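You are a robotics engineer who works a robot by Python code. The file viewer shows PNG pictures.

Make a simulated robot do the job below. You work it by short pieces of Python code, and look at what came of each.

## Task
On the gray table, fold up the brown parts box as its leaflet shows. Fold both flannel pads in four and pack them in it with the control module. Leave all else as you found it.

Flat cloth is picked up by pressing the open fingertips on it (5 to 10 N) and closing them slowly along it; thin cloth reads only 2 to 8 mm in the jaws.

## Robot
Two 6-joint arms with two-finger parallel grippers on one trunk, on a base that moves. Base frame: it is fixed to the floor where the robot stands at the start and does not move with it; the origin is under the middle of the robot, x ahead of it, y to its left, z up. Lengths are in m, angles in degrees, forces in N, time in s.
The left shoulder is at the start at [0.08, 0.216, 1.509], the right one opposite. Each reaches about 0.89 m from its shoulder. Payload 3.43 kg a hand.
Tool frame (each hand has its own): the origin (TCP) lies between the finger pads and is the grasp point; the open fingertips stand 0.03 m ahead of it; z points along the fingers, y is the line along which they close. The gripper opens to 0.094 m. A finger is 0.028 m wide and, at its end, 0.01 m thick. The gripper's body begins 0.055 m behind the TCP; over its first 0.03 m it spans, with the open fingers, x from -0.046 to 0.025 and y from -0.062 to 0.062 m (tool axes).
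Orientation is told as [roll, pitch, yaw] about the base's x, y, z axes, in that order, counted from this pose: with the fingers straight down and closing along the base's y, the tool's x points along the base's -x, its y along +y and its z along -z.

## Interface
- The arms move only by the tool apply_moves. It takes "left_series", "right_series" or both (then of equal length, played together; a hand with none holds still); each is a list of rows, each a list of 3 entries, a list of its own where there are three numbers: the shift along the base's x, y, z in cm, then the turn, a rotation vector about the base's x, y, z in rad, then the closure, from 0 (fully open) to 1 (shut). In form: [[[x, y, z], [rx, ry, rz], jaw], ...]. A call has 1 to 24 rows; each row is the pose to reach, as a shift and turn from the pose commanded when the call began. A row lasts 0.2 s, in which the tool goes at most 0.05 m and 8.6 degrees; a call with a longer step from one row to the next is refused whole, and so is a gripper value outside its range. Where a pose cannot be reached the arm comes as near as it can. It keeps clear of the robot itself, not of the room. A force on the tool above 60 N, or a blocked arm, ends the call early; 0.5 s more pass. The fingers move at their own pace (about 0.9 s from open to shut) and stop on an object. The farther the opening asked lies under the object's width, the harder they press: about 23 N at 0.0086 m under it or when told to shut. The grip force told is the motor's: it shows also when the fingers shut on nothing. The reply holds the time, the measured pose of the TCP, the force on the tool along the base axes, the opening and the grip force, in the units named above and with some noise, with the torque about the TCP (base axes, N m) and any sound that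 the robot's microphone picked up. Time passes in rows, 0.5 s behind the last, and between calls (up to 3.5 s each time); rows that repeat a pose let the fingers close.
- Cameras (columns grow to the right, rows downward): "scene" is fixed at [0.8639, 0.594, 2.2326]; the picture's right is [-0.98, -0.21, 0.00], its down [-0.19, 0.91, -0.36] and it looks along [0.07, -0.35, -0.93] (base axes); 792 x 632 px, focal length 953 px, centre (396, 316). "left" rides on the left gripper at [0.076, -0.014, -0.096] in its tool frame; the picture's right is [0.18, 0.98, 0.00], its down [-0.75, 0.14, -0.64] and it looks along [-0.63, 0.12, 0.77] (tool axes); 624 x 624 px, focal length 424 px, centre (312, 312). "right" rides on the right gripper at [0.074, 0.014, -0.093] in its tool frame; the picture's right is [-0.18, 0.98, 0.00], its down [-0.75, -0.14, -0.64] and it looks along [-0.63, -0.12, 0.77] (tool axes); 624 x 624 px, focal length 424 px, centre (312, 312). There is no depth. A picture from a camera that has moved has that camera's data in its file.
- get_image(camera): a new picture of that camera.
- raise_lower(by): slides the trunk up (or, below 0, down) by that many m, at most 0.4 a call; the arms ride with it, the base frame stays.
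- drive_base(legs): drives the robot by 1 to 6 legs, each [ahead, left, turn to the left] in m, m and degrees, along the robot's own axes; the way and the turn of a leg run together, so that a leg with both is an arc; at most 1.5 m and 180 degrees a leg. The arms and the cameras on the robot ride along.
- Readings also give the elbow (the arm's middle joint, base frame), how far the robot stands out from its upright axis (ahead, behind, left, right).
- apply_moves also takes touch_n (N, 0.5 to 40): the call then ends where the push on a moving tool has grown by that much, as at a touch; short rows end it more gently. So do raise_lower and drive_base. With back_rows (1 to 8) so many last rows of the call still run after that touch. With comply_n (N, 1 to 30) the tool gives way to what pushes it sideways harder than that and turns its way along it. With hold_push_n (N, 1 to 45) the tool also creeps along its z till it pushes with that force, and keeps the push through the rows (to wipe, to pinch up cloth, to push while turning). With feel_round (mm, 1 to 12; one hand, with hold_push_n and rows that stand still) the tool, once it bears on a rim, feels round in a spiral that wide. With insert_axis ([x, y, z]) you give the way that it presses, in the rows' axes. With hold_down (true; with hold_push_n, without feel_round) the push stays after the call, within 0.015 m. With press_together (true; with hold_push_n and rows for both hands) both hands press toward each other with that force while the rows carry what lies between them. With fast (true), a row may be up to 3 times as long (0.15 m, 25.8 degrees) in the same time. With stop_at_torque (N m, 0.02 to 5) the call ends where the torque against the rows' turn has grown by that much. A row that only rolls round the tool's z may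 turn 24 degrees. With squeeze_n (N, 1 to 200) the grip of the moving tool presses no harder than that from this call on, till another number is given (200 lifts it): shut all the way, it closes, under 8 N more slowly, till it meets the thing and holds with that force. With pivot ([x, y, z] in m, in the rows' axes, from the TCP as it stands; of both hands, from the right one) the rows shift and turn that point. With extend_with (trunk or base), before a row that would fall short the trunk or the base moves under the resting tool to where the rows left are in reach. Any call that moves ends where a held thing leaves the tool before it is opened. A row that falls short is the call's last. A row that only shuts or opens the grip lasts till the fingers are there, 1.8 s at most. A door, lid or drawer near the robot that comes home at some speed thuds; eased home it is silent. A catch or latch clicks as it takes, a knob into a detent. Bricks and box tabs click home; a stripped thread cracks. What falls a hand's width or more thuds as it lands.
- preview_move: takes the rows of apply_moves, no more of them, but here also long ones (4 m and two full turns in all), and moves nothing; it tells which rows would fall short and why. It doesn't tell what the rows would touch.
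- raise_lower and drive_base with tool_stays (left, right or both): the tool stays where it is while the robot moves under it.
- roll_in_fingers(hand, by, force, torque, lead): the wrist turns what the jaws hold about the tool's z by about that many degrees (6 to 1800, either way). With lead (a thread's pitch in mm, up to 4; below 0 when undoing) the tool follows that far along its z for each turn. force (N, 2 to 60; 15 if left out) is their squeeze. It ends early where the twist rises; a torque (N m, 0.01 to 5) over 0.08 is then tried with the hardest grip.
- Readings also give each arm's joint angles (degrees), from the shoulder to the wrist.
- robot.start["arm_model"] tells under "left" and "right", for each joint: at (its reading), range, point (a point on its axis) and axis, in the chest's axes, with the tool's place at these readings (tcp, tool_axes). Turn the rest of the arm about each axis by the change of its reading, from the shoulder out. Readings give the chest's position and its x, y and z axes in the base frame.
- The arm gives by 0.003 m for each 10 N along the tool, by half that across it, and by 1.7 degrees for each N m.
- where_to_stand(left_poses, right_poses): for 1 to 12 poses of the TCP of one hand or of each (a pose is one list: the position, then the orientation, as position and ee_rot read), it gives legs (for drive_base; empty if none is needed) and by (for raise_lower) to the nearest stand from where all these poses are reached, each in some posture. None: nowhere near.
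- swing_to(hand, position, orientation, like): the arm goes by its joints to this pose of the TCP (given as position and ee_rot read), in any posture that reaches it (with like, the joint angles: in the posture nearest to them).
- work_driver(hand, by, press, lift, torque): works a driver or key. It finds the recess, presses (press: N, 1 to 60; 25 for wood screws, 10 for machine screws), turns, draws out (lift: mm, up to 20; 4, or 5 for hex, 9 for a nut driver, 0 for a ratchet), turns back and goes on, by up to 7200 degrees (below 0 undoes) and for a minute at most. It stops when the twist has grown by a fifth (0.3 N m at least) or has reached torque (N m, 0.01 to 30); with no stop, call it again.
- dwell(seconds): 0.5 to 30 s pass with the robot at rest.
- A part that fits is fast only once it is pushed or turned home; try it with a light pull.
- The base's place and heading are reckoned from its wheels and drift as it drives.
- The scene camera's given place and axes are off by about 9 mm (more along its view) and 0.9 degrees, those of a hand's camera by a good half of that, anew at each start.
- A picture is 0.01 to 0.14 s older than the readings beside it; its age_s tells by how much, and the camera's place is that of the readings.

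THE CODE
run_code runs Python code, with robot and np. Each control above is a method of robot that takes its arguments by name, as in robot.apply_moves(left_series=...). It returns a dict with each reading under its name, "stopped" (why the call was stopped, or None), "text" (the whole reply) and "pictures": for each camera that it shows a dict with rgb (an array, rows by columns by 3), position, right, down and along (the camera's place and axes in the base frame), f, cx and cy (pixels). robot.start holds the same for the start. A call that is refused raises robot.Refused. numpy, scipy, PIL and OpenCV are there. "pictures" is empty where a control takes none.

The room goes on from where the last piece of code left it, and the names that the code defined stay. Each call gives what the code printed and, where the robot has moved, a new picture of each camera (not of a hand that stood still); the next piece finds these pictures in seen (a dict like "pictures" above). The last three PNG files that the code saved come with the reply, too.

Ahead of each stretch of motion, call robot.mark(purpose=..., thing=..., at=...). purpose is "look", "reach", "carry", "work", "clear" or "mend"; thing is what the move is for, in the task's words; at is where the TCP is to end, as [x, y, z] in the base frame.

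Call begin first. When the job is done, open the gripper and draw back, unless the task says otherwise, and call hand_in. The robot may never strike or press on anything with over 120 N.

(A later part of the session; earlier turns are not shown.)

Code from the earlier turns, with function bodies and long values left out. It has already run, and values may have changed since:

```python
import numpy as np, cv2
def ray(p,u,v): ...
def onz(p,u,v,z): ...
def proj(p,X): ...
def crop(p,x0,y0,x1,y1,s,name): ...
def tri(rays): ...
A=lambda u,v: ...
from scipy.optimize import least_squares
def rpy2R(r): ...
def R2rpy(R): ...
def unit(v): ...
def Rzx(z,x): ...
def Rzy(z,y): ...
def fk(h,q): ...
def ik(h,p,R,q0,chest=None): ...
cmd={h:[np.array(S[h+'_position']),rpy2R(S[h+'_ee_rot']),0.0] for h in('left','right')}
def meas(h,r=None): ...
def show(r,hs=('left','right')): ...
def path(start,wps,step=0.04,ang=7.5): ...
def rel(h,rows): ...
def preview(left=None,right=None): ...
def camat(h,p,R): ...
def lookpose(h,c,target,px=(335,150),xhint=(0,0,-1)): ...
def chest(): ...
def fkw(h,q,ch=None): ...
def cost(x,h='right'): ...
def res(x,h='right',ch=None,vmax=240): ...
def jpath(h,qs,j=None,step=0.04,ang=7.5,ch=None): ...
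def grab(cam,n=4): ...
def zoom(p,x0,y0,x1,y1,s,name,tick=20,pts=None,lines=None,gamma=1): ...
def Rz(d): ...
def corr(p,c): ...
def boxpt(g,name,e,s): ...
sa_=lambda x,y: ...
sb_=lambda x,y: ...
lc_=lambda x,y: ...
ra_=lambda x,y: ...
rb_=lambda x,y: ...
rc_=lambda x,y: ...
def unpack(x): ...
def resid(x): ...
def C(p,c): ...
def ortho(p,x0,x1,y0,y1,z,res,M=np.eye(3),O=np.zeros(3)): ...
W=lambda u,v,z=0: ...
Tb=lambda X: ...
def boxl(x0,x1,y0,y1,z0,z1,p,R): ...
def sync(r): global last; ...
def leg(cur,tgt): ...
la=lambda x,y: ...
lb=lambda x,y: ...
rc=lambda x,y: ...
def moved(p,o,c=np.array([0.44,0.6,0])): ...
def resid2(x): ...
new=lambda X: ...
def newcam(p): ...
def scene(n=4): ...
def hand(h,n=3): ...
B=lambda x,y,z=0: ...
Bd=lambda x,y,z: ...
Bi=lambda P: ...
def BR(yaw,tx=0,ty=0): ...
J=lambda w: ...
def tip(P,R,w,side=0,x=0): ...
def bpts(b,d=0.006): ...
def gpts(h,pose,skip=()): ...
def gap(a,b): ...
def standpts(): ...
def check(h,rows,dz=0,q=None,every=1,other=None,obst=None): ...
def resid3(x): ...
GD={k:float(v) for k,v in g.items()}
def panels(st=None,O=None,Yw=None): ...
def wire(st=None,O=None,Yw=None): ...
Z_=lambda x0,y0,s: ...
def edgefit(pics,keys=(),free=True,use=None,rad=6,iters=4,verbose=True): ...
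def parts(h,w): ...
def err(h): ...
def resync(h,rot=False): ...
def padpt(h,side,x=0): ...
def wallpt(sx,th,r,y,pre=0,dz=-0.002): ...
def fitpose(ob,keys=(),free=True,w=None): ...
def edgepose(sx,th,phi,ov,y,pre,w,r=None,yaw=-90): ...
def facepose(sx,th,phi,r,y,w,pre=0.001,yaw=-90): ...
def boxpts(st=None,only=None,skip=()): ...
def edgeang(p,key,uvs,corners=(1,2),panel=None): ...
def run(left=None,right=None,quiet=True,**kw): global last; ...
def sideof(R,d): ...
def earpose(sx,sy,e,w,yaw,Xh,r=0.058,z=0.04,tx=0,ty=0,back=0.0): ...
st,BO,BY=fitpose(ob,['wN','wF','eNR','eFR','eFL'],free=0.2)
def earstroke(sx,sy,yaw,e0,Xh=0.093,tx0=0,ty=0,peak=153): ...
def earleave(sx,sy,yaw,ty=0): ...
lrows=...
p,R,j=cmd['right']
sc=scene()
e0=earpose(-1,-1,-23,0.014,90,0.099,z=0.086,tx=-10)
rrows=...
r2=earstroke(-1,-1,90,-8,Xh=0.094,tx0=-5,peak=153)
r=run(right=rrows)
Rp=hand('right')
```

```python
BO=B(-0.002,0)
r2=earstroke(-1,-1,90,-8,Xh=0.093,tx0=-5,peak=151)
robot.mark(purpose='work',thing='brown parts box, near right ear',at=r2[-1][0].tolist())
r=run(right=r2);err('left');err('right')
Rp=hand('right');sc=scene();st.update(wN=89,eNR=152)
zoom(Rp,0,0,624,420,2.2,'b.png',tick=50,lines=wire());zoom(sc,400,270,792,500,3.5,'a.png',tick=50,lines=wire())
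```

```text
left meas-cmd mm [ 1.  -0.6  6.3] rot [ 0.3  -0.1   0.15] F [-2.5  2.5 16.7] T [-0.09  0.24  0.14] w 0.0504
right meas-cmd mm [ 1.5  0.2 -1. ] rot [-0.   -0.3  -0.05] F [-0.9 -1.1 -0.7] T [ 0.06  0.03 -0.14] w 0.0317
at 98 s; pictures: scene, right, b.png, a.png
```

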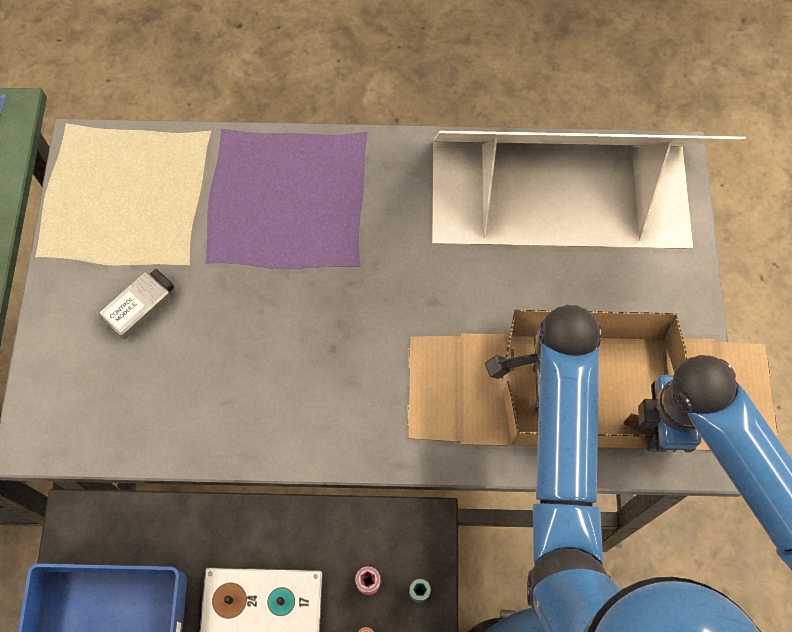

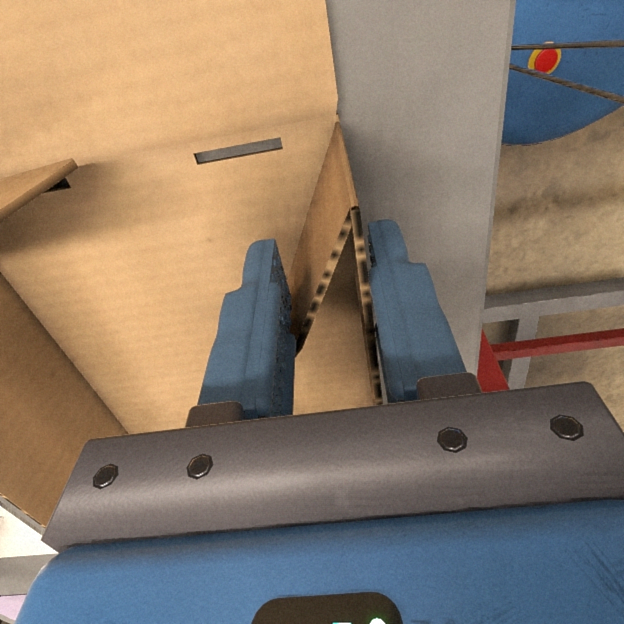

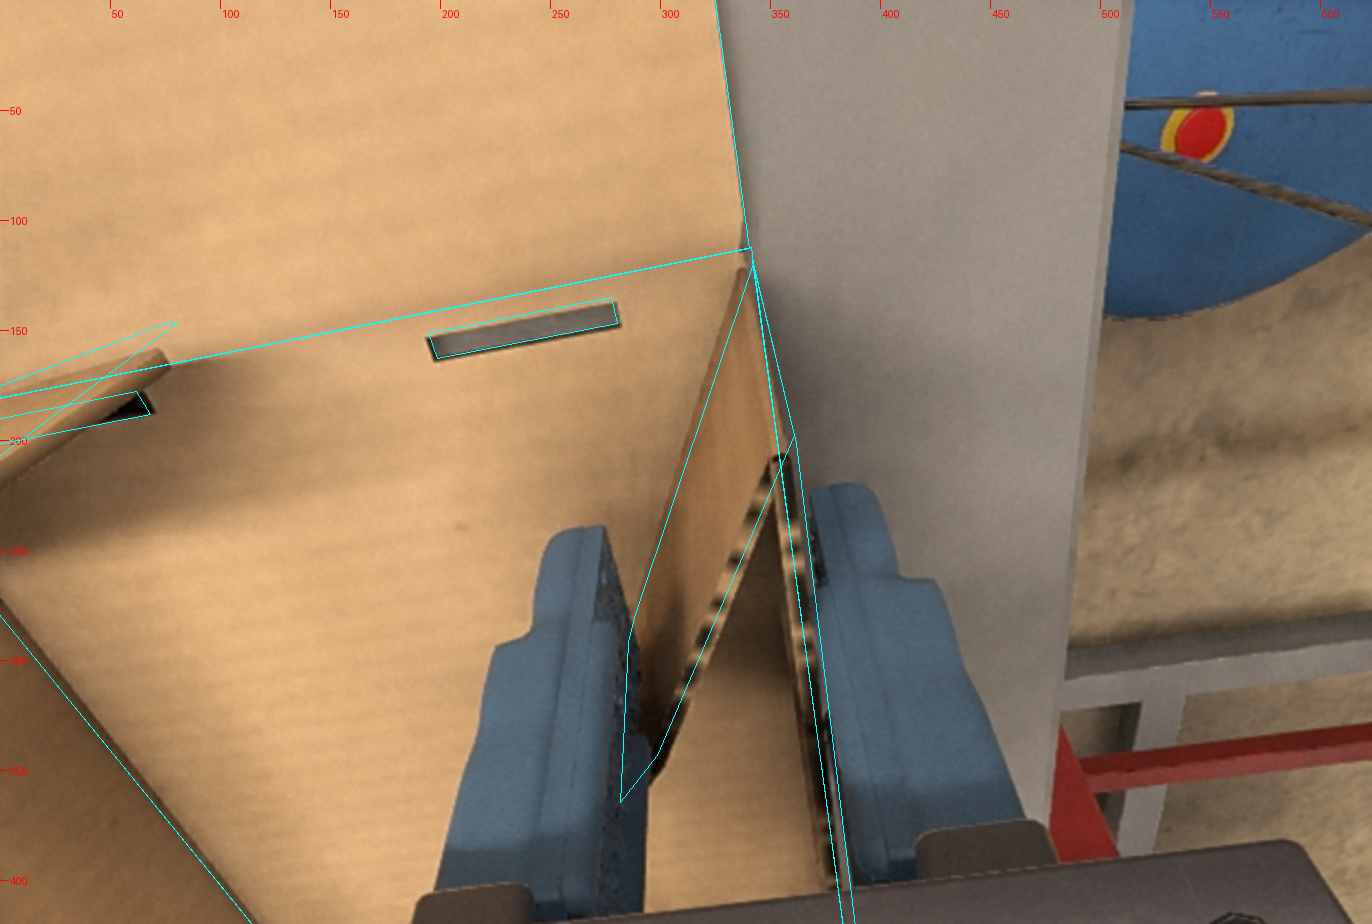

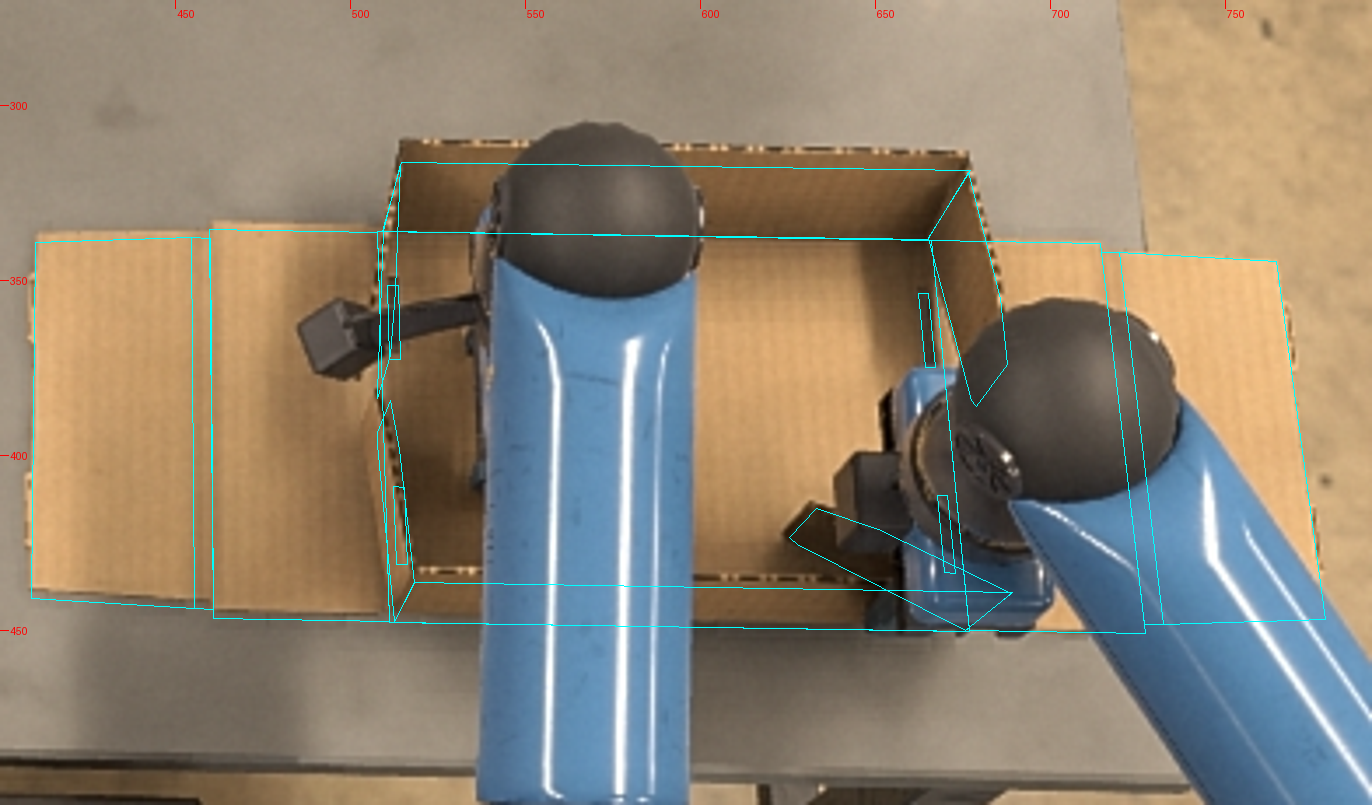

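```python
GD.update(Ho=0.0732,St=0.0065,Hi=0.0779)
def flappt(o,f,d):
    P=np.array([0,0.0012]);u=lambda a:np.array([np.cos(np.radians(a)),np.sin(np.radians(a))])
    P=P+GD['Ho']*u(o)+GD['St']*u(o+f/2)+d*u(o+f);return P+0.0012*u(o+f-90)
def endA(sy,A,lean,w,x=0.0):
    "A: (s,z) of the inner/upper finger's pad edge"
    R=BR(0,0,sy*lean);return tip(B(x,sy*(GD['La']+A[0]),A[1]),R,w,sideof(BR(0),(0,-sy,0)))
def liftpose(sy,o,f,d,lean,w,x=0.0):
    k=np.clip((200-(o+f+lean))/40,0,1);l=np.radians(lean)
    return endA(sy,flappt(o,f,d)-0.008*k*np.array([-np.cos(l),np.sin(l)]),lean,w,x)
def rollpose(sy,f,d,zB,sB=0.0012,o=90,x=0.0,dw=0):
    A=flappt(o,f,d);v=A-[sB,zB];lean=np.degrees(np.arctan2(v[1],-v[0]));w=np.linalg.norm(v)
    p,R,j=endA(sy,A,lean,w,x);return p,R,J(w-dw)
st.update(wN=83,wF=80,eNR=85,eFR=88)
rrows=[earpose(-1,-1,135,0.046,90,0.0885,z=0.042),earpose(-1,-1,115,0.057,90,0.0885,z=0.048,tx=-2),earpose(-1,-1,96,0.06,90,0.0885,z=0.058,tx=-4),earpose(-1,-1,80,0.06,90,0.091,z=0.086,tx=-7)]
under=endA(-1,(0.131,-0.021),62,0)
rrows+=path(rrows[-1],[tip(B(-0.045,-0.20,0.095),BR(62,-6,-16),0.03),tip(B(-0.02,-0.28,0.06),BR(28,-2,-40),0.0),endA(-1,(0.178,0.012),60,0),endA(-1,(0.166,-0.018),62,0)+(1,),under+(1,)],step=0.045,ang=8.2)
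q=check('right',rrows,obst=boxpts());preview(right=rrows)
lift=[liftpose(-1,o,0.4*o,0.05,62,w) for o,w in((0,0),(8,0),(18,0.0),(29,0.015),(41,0.035),(53,0.052),(64,0.066),(74,0.072),(82,0.073))]+[rollpose(-1,38,0.05,0.057,sB=0.003,o=89)]
q=check('right',lift,q=q,every=2,other=tuple(cmd['left']))
roll=[rollpose(-1,f,0.051,zB) for f,zB in((50,.057),(63,.056),(76,.055),(89,.053),(102,.050),(114,.046),(126,.041),(138,.035),(150,.030),(161,.027),(170,.025),(178,.0245))]
q=check('right',roll,q=q,every=2,other=tuple(cmd['left']))
print([(round(float(np.degrees(np.arccos(-R[2,2]))),1),round(0.094*(1-j),3)) for p,R,j in lift+roll])
```

```text
0 [-0.0705 -0.0921  0.072 ] q[ -36.   14.   92.    0. -106.  -55.] e0.000 stand0.292 box(0.001, 'f+', 'wN')
1 [-0.0664 -0.1086  0.077 ] q[ -35.   12.   95.   -1. -106.  -57.] e0.000 stand0.283 box(0.002, 'f+', 'wN')
2 [-0.0672 -0.127   0.0858] q[ -33.   10.  100.   -2. -106.  -59.] e0.000 stand0.284 box(0.001, 'f-', 'eNR')
3 [-0.0746 -0.1432  0.1121] q[ -33.    8.  108.   -4. -109.  -61.] e0.000 stand0.299 box(0.012, 'f+', 'wN')
4 [-0.0693 -0.1562  0.1144] q[ -29.    7.  109.   -0. -109.  -57.] e0.000 stand0.299 box(0.02, 'f+', 'wN')
5 [-0.064  -0.1692  0.1167] q[ -25.    6.  110.    4. -109.  -54.] e0.000 stand0.299 box(0.03, 'f+', 'eNR')
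6 [-0.0587 -0.1822  0.1191] q[ -21.    6.  110.    8. -108.  -51.] e0.000 stand0.3 box(0.039, 'f+', 'eNR')
7 [-0.0534 -0.1952  0.1214] q[ -17.    6.  111.   11. -107.  -48.] e0.000 stand0.296 box(0.049, 'f+', 'eNR')
8 [-0.0481 -0.2083  0.1237] q[ -14.    5.  111.   15. -107.  -44.] e0.000 stand0.295 box(0.06, 'f+', 'eNR')
9 [-0.0436 -0.2234  0.1169] q[  -9.    6.  109.   20. -106.  -42.] e0.000 stand0.296 box(0.07, 'f+', 'eNR')
10 [-0.0391 -0.2386  0.1101] q[  -5.    6.  106.   24. -106.  -40.] e0.000 stand0.298 box(0.072, 'f-', 'iR')
11 [-0.0345 -0.2538  0.1033] q[  -1.    7.  103.   29. -106.  -38.] e0.000 stand0.303 box(0.065, 'f-', 'iR')
12 [-0.03   -0.2689  0.0965] q[   3.    7.   99.   33. -105.  -35.] e0.000 stand0.309 box(0.058, 'f-', 'iR')
13 [-0.0255 -0.2841  0.0897] q[   7.    8.   96.   37. -105.  -33.] e0.000 stand0.317 box(0.053, 'f-', 'iR')
14 [-0.021  -0.2993  0.083 ] q[  11.    9.   91.   41. -104.  -31.] e0.000 stand0.323 box(0.051, 'f-', 'iR')
15 [-0.0168 -0.3047  0.0718] q[  13.   11.   85.   44. -104.  -29.] e0.000 stand0.322 box(0.043, 'f-', 'iR')
16 [-0.0126 -0.31    0.0606] q[  14.   13.   79.   47. -103.  -27.] e0.000 stand0.319 box(0.037, 'f-', 'iR')
17 [-0.0084 -0.3154  0.0494] q[  16.   15.   72.   50. -102.  -25.] e0.000 stand0.317 box(0.032, 'f-', 'iR')
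18 [-0.0042 -0.3208  0.0382] q[  17.   18.   64.   53. -101.  -23.] e0.000 stand0.315 box(0.03, 'f-', 'iR')
19 [-0.     -0.3262  0.027 ] q[  19.   21.   55.   55. -100.  -23.] e0.000 stand0.314 box(0.028, 'f+', 'iR')
20 [ 0.     -0.3147 -0.0039] q[ 18.  24.  42.  57. -95. -30.] e0.000 stand0.306 box(0.015, 'f+', 'iR')
21 [ 0.     -0.2797 -0.0069] q[ 14.  22.  46.  58. -92. -27.] e0.000 stand0.285 box(0.001, 'F+', 'iR')
every row is in reach
0 [ 0.     -0.2821  0.007 ] q[ 14.  20.  51.  58. -94. -24.] e0.000 stand0.286 other(0.29, 'f+', 'blk')
2 [ 0.     -0.2739  0.0534] q[ 13.  16.  66.  60. -99. -14.] e0.000 stand0.286 other(0.272, 'f+', 'blk')
4 [-0.     -0.2481  0.0872] q[  10.   14.   75.   61. -100.   -6.] e0.000 stand0.281 other(0.235, 'f+', 'blk')
6 [ 0.     -0.2031  0.1012] q[  4.  13.  79.  62. -96.  -1.] e0.000 stand0.265 other(0.183, 'f+', 'blk')
8 [-0.     -0.1574  0.1038] q[ -2.  12.  80.  62. -91.   3.] e0.000 stand0.251 other(0.136, 'f+', 'blk')
9 [-0.     -0.1355  0.1028] q[ -5.  12.  80.  63. -88.   3.] e0.000 stand0.246 other(0.114, 'f+', 'blk')
0 [-0.     -0.1264  0.1034] q[ -8.  13.  84.  53. -89.  10.] e0.000 stand0.246 other(0.102, 'f+', 'blk')
2 [-0.     -0.1134  0.0986] q[-16.  15.  89.  34. -93.  20.] e0.000 stand0.246 other(0.087, 'f+', 'blk')
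4 [ 0.     -0.1048  0.088 ] q[-23.  18.  87.  17. -98.  25.] e0.000 stand0.241 other(0.085, 'f+', 'blk')
6 [-0.     -0.1034  0.0743] q[-27.  21.  82.   8. -99.  27.] e0.000 stand0.236 other(0.087, 'body', 'blk')
8 [ 0.     -0.1086  0.0612] q[-29.  21.  79.   4. -99.  27.] e0.000 stand0.232 other(0.087, 'body', 'blk')
10 [-0.     -0.1145  0.055 ] q[-30.  22.  77.  -0. -99.  28.] e0.000 stand0.23 other(0.089, 'body', 'blk')
11 [ 0.     -0.1155  0.0539] q[ -31.   23.   75.   -4. -101.   29.] e0.000 stand0.23 other(0.083, 'body', 'blk')
[(62.0, 0.0), (62.0, 0.0), (62.0, 0.0), (62.0, 0.015), (62.0, 0.035), (62.0, 0.052), (62.0, 0.066), (62.0, 0.072), (62.0, 0.073), (62.9, np.float64(0.072)), (53.5, np.float64(0.071)), (44.2, np.float64(0.069)), (35.0, np.float64(0.066)), (26.4, np.float64(0.063)), (18.7, np.float64(0.06)), (12.9, np.float64(0.055)), (8.5, np.float64(0.05)), (6.3, np.float64(0.043)), (4.2, np.float64(0.034)), (1.5, np.float64(0.025)), (0.2, np.float64(0.018)), (4.9, np.float64(0.011))]
at 98 s; pictures: scene
```

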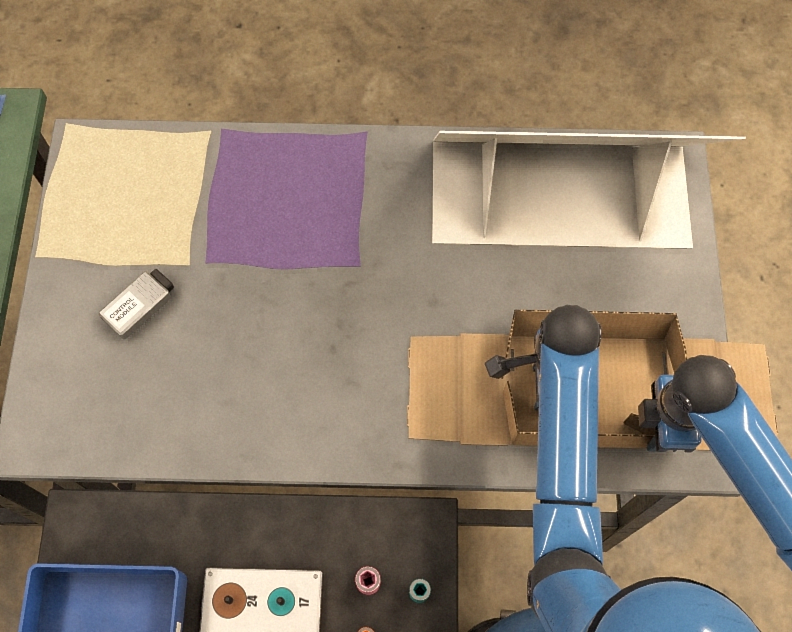

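```python
under=endA(-1,(0.133,-0.029),62,0)
rrows=rrows[:4]+path(rrows[3],[tip(B(-0.045,-0.20,0.095),BR(62,-6,-16),0.03),tip(B(-0.02,-0.28,0.06),BR(28,-2,-40),0.0),endA(-1,(0.178,0.008),60,0),endA(-1,(0.166,-0.024),62,0)+(1,),under+(1,)],step=0.045,ang=8.2)
preview(right=rrows)
robot.mark(purpose='reach',thing='brown parts box, right end flap',at=rrows[-1][0].tolist())
r=run(right=rrows);err('left');err('right')
Rp=hand('right');sc=scene()
zoom(Rp,0,0,624,420,2.2,'b.png',tick=50,lines=wire());zoom(sc,400,270,792,500,3.5,'a.png',tick=50,lines=wire())
```

```text
every row is in reach
left meas-cmd mm [ 1.4 -0.8  6.3] rot [ 0.2  -0.1   0.15] F [-0.7  1.8 17.4] T [0.04 0.22 0.05] w 0.0504
right meas-cmd mm [ 1.8  0.7 -0.3] rot [-0.   -0.3  -0.05] F [ 0.7 -2.1 -2.7] T [ 0.52  0.12 -0.05] w 0.0
at 102 s; pictures: scene, right, b.png, a.png
```

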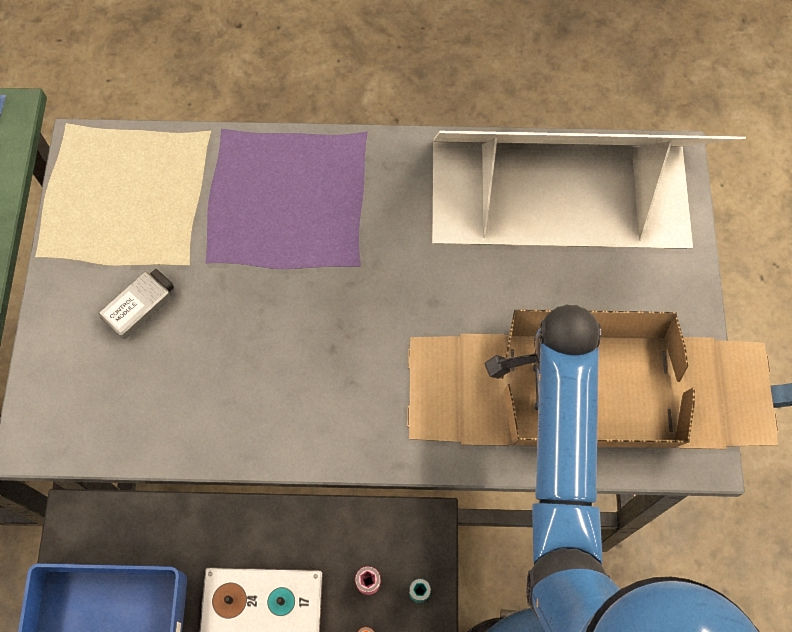

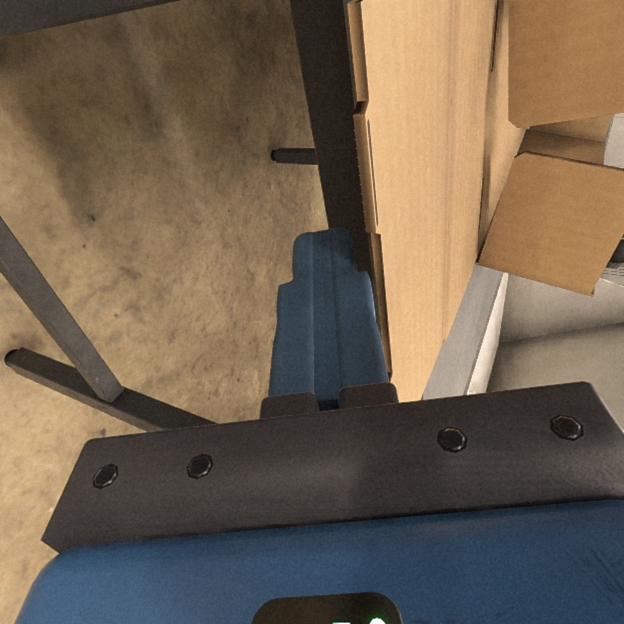

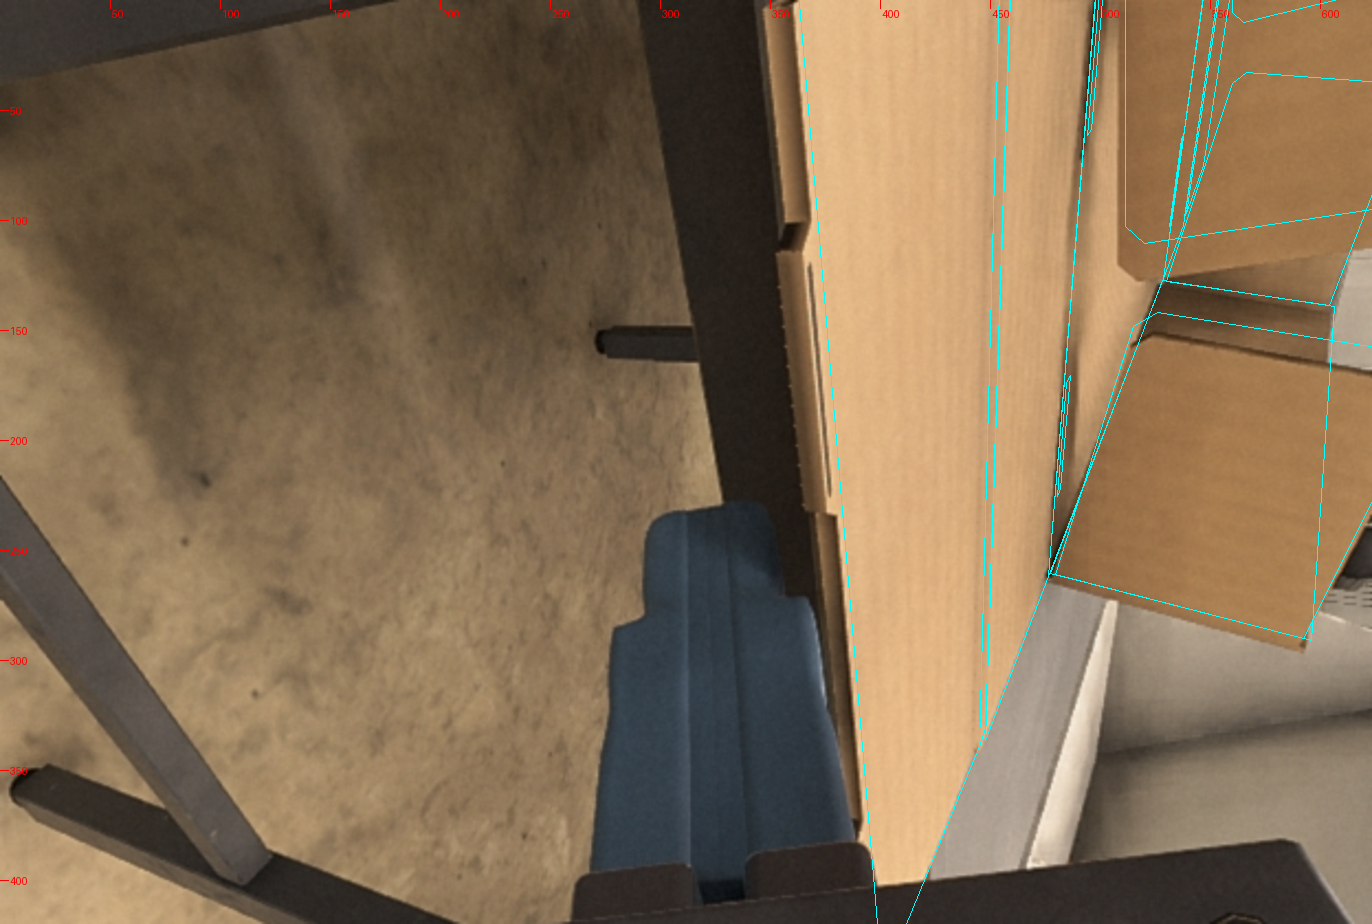

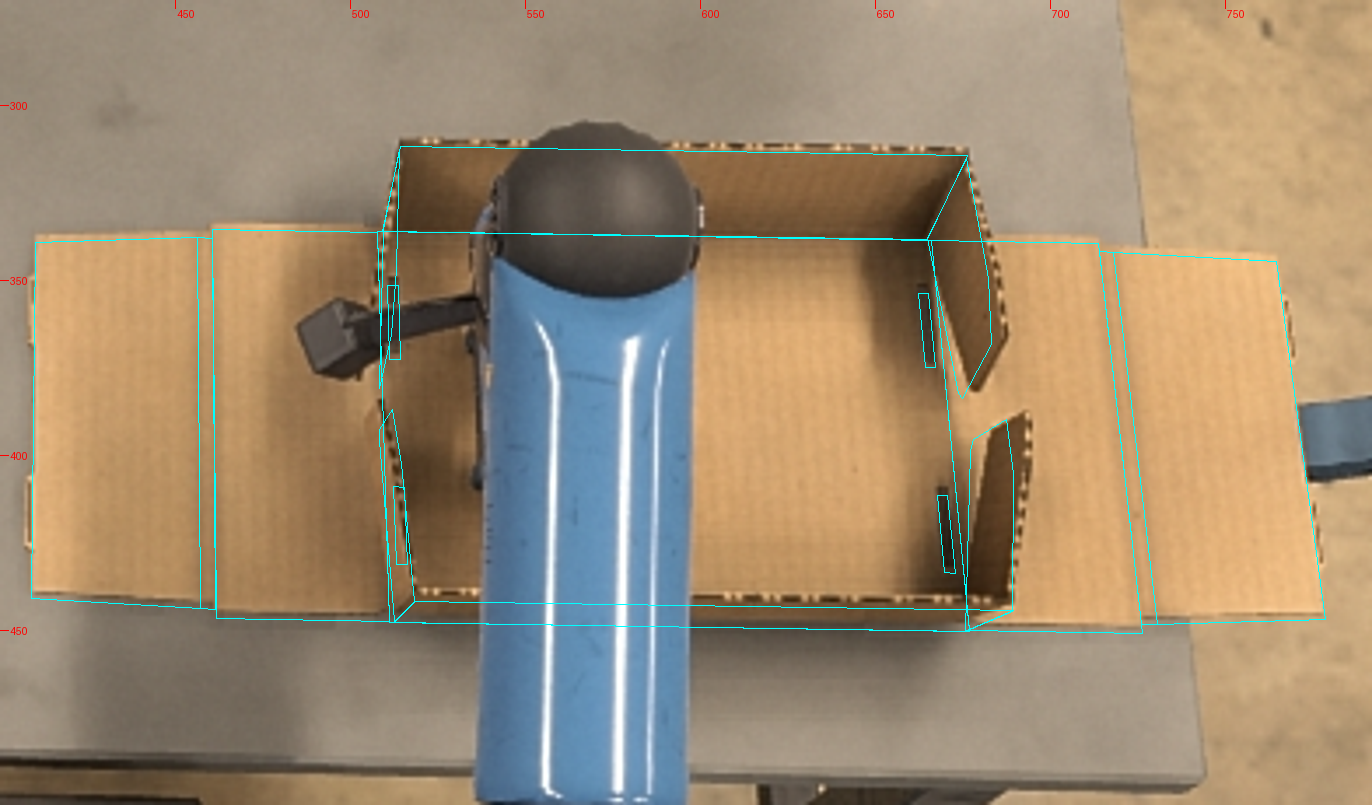

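```python
BO=B(0.0015,0);resync('right',True);st.update(eFR=82,eNR=77)
lift=[endA(-1,(0.133,-0.016),62,0)]+[liftpose(-1,o,0.4*o,0.05,62,w) for o,w in((2,0),(10,0),(19,0.005),(29,0.02),(40,0.037),(51,0.053),(62,0.066),(72,0.072),(80,0.073),(86,0.073))]+[rollpose(-1,38,0.05,0.057,sB=0.003,o=89)]
robot.mark(purpose='work',thing='brown parts box, right end wall',at=lift[-1][0].tolist())
r=run(right=lift);err('left');err('right')
Rp=hand('right');sc=scene();st.update(oR=89,sR=19,iR=19,eFR=89,eNR=89)
zoom(Rp,0,0,624,420,2.2,'b.png',tick=50,lines=wire());zoom(sc,400,270,792,500,3.5,'a.png',tick=50,lines=wire())
```

```text
left meas-cmd mm [ 1.5 -0.9  6.3] rot [ 0.3  -0.1   0.15] F [-0.5  2.8 17. ] T [0.03 0.24 0.05] w 0.0504
right meas-cmd mm [-0.2 -1.3 -0.2] rot [0.1  0.2  0.05] F [ 0.9 -5.6 -2.1] T [0.65 0.25 0.11] w 0.0715
at 106 s; pictures: scene, right, b.png, a.png
```

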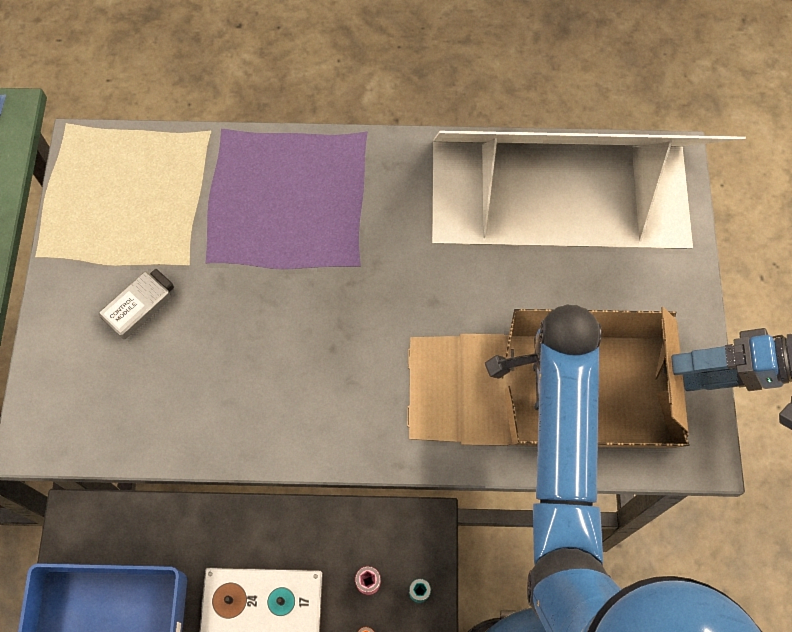

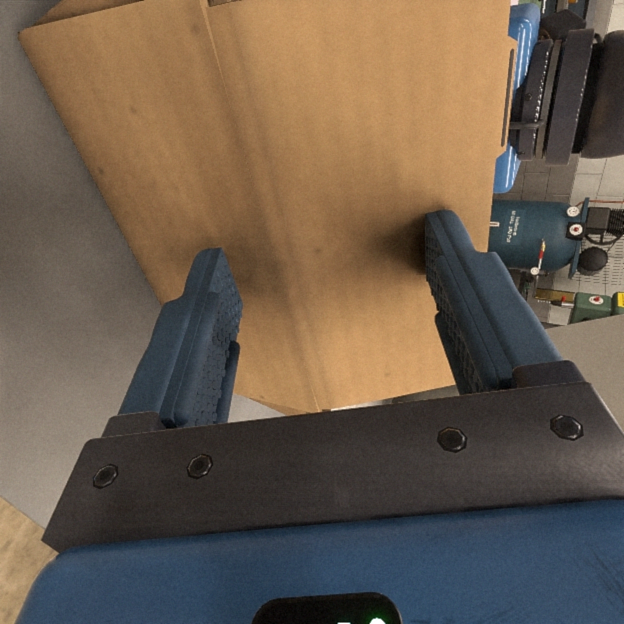

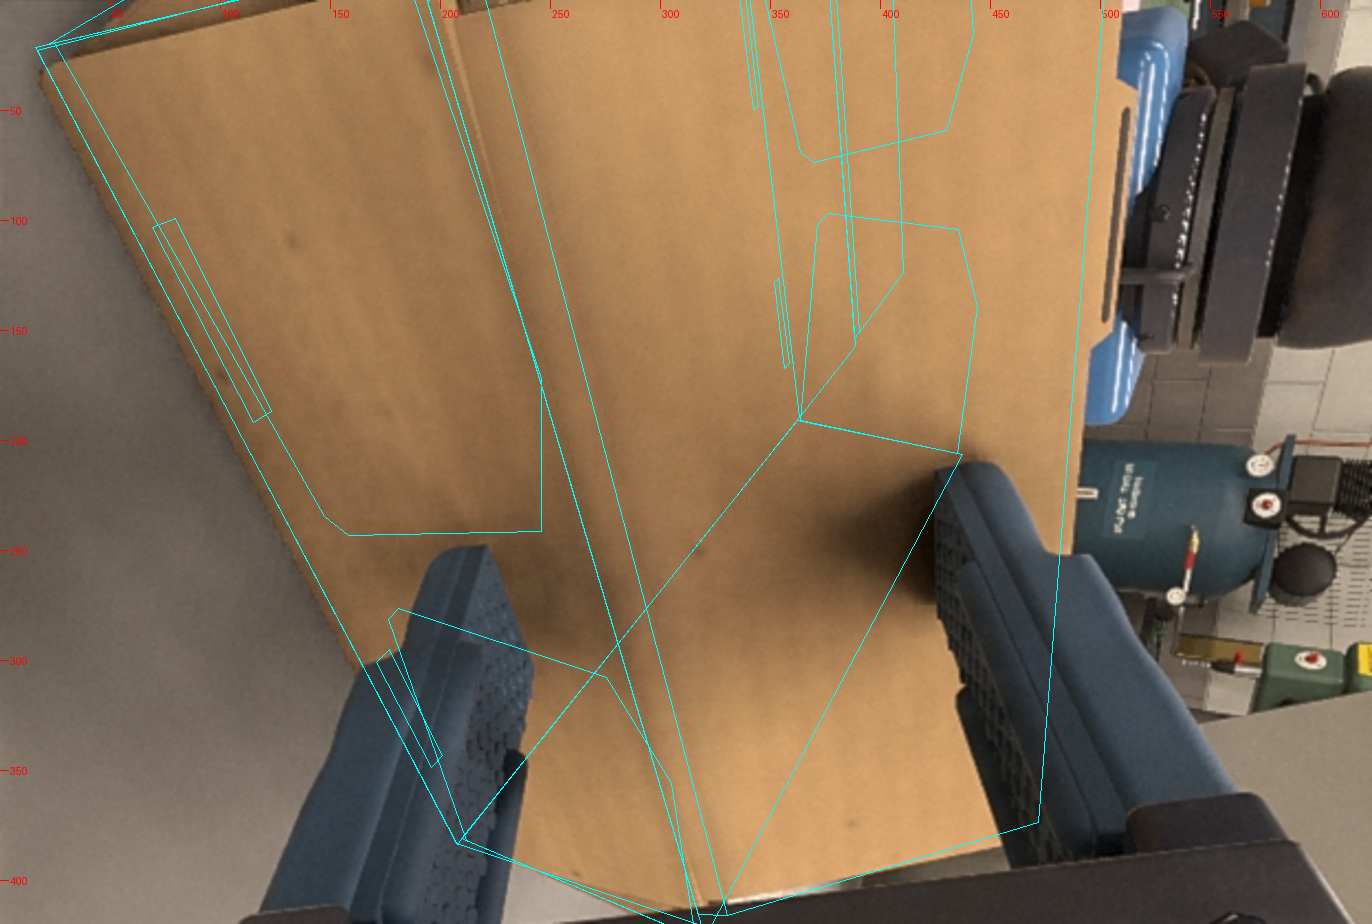

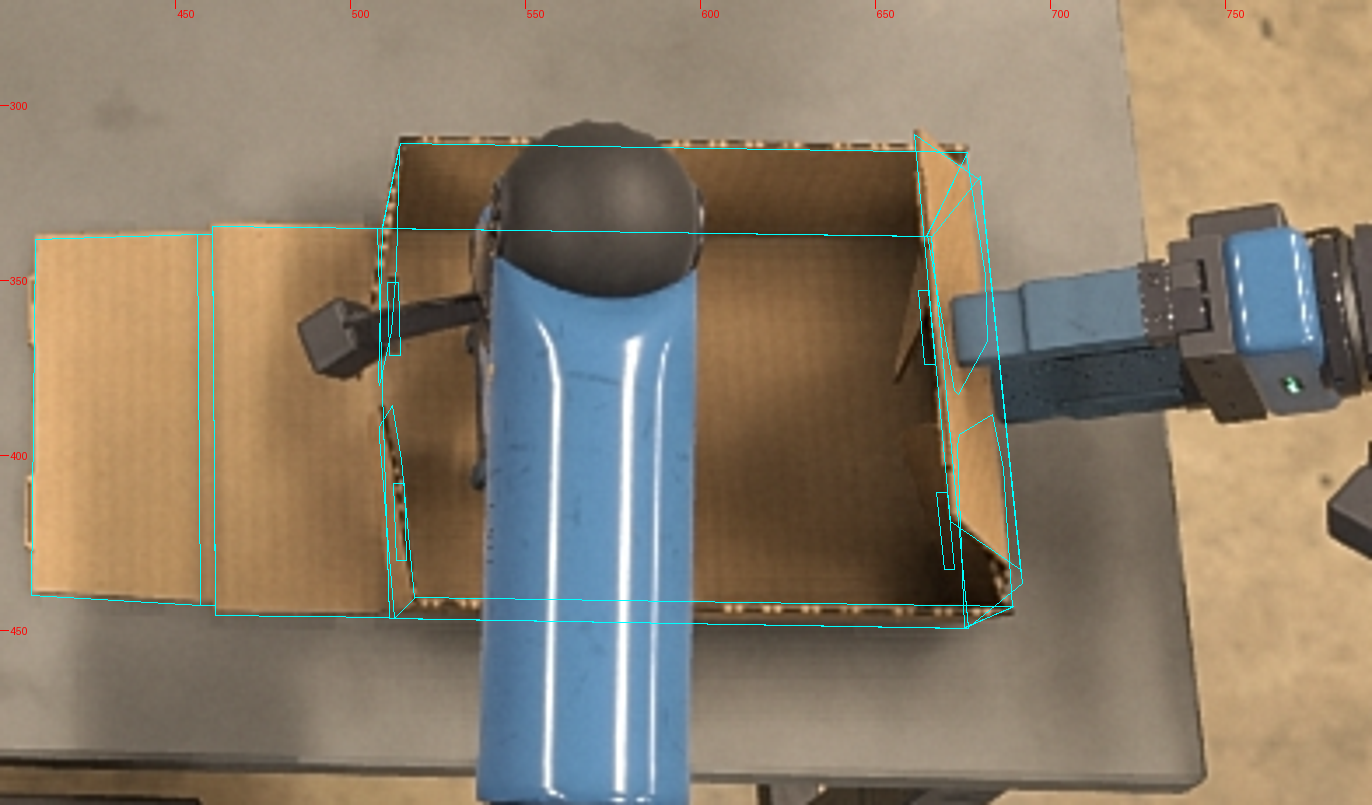

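```python
a=Z_(0,0,2.2);b=Z_(400,270,3.5)
def fitend(ob,e,extra=(),free=False):
    def mk(x):
        s_=dict(st);s_.update({'o'+e:x[0],'s'+e:x[1]/2,'i'+e:x[1]/2});s_.update(zip(extra,x[2:]));return s_
    def f(x):
        P=panels(mk(x));r=[]
        for p,k,i,uv in ob:
            if isinstance(i,tuple):
                n=np.cross(P[k][i[0]]-p['position'],P[k][i[1]]-p['position']);n/=np.hypot(n@p['right'],n@p['down'])
                r.append(n@(p['along']*p['f']+p['right']*(uv[0]-p['cx'])+p['down']*(uv[1]-p['cy'])))
            else: r+=list(proj(p,P[k][i])-uv)
        return r
    s_=least_squares(f,[st['o'+e],2*st['s'+e]]+[st[k] for k in extra]);print(s_.x.round(1),s_.fun.round(1));return mk(s_.x)
ob=[(Rp,'iR',(1,2),a(1120,20)),(Rp,'iR',(1,2),a(1074,540)),(Rp,'oR',(1,2),a(452,10)),(Rp,'oR',2,a(705,905)),(sc,'iR',2,b(916,129)),(sc,'iR',1,b(950,520)),(sc,'eFR',5,b(897,380)),(sc,'eNR',5,b(903,425)),(sc,'wN',1,b(1012,613)),(sc,'wF',1,b(968,148))]
s1=fitend(ob,'R',('eFR','eNR','wN','wF'))
print(padpt('right',1),padpt('right',-1))
zoom(sc,620,280,740,470,6,'a.png',tick=50,gamma=0.6)
```

```text
[ 92.1  32.1 107.6 105.   80.7  78.5] [ 0.6  0.   0.8  2.   2.9 -1.   1.  -0.3 -0.   0.  -0.1  1.9  7.4  0.6  0.3 -0.3  0.2]
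[-0.0001 -0.0939  0.1208] [-0.0003 -0.1263  0.0571]
at 106 s; pictures: a.png
```

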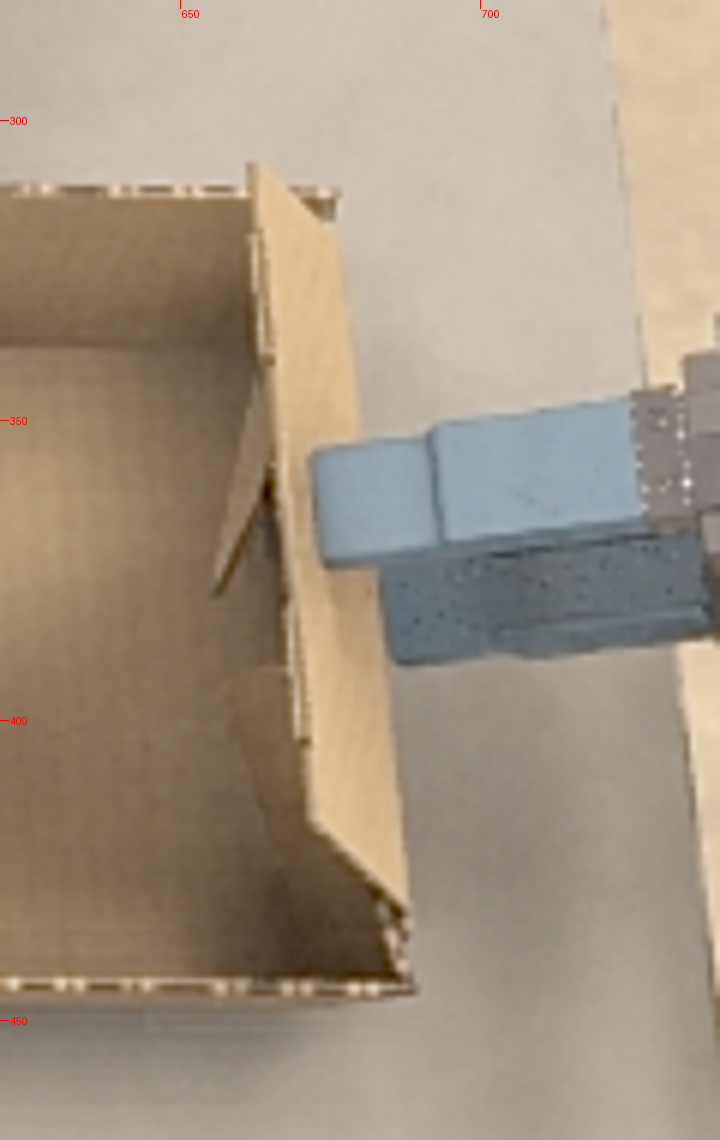

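```python
st=s1
roll=[rollpose(-1,f,0.047,zB,sB=0.0045,o=88) for f,zB in((48,.057),(59,.056),(70,.055),(81,.054),(92,.052),(102,.050))]
roll=path(cmd['right'],roll,ang=8.4)
robot.mark(purpose='work',thing='brown parts box, right inner wall',at=roll[-1][0].tolist())
r=run(right=roll);err('left');err('right')
Rp=hand('right');sc=scene();st.update(oR=88,sR=51,iR=51,eFR=89,eNR=89)
zoom(Rp,0,0,624,420,2.2,'b.png',tick=50,lines=wire());zoom(sc,580,280,760,470,6,'a.png',tick=50,gamma=0.7)
```

```text
left meas-cmd mm [ 1.4 -0.9  6.3] rot [ 0.3  -0.2   0.15] F [ 2.1  3.7 15.4] T [0.06 0.27 0.06] w 0.0504
right meas-cmd mm [-0.  -2.1  5.5] rot [ 0.82 -0.4  -0.25] F [-1.3 -8.  13.9] T [0.97 0.17 0.12] w 0.0577
at 107 s; pictures: scene, right, b.png, a.png
```

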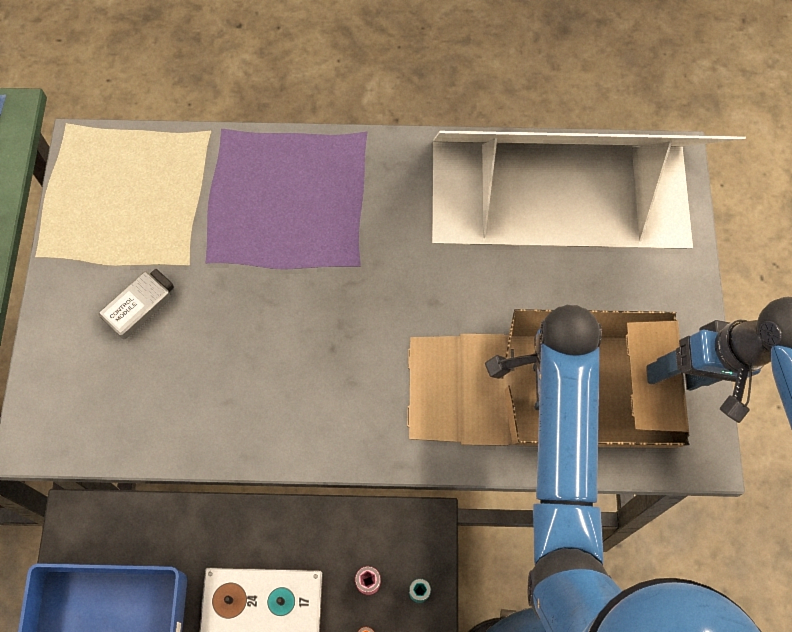

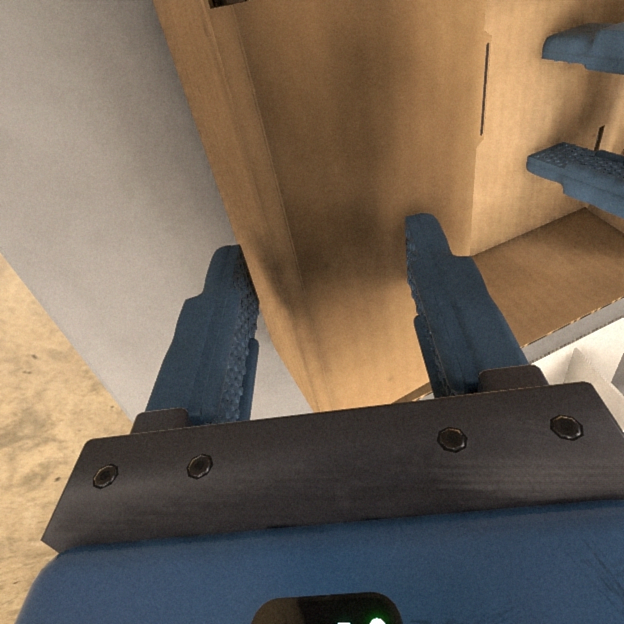

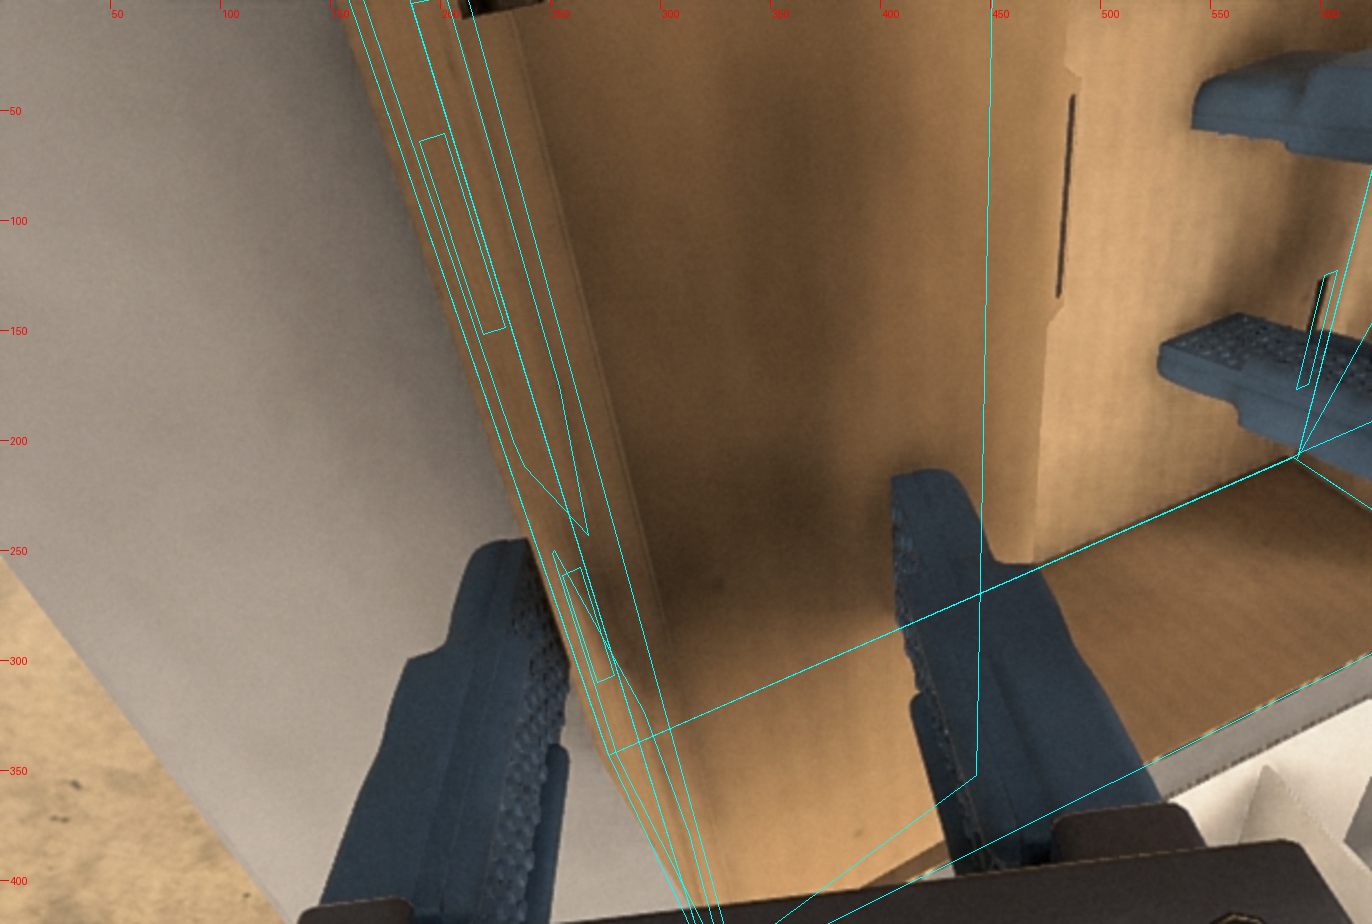

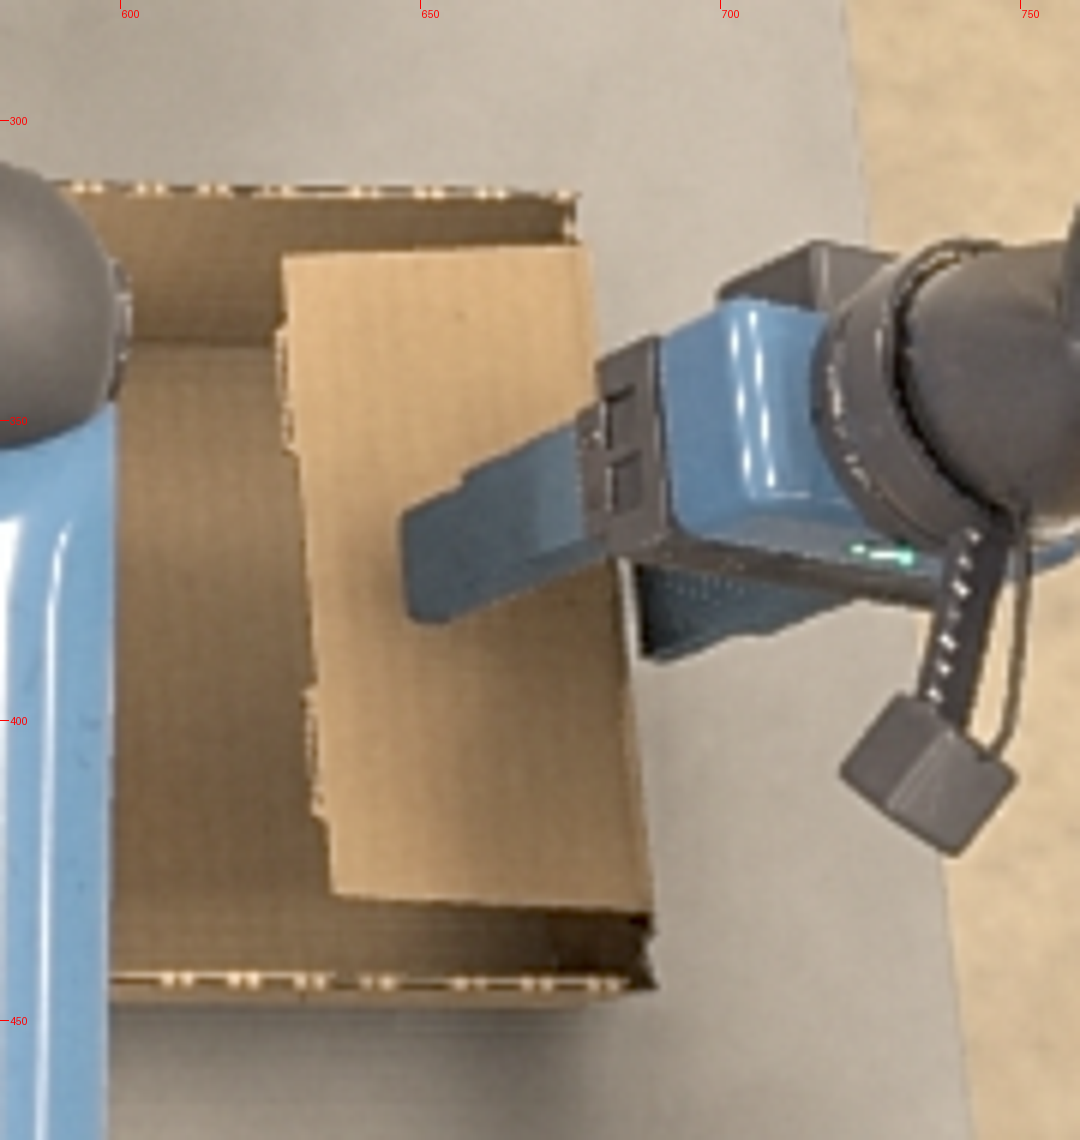

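```python
b=Z_(580,280,6);st.update(oR=91,sR=45,iR=45)
ob=[(Rp,'iR',(1,2),a(1068,20)),(Rp,'iR',(1,2),a(1033,540)),(Rp,'iR',(0,3),a(518,40)),(Rp,'iR',(0,3),a(665,640)),(sc,'iR',2,b(283,257)),(sc,'iR',1,b(332,893)),(sc,'oR',2,b(586,243)),(sc,'oR',1,b(652,912)),(sc,'wN',1,b(655,987)),(sc,'wF',1,b(579,197))]
s1=fitend(ob,'R',('wN','wF'))
print(padpt('right',1),padpt('right',-1))
P=panels(s1);print(np.array([Bi(v) for v in P['iR']]))
print(Bi(tri([ray(Rp,*a(1033,545)),ray(sc,*b(283,257))])[0]))
zoom(Rp,130,0,330,200,6,'b.png',tick=50,gamma=0.6)
Lp=hand('left');zoom(Lp,0,0,624,420,2,'a.png',tick=50,gamma=0.7)
```

```text
[90.9 91.8 81.8 79.1] [-0.3  0.7 -0.8  1.8  0.3  1.2  0.6  1.7  0.9 -0.   1.6  4.7  0.5 -0.  -0.2  0. ]
[ 0.0002 -0.0751  0.0777] [ 0.0002 -0.1283  0.0552]
[[-0.0837 -0.1163  0.0796]
 [-0.0805 -0.045   0.0763]
 [ 0.0805 -0.045   0.0763]
 [ 0.0837 -0.1163  0.0796]]
[ 0.0588 -0.0346  0.0637]
at 107 s; pictures: b.png, a.png
```

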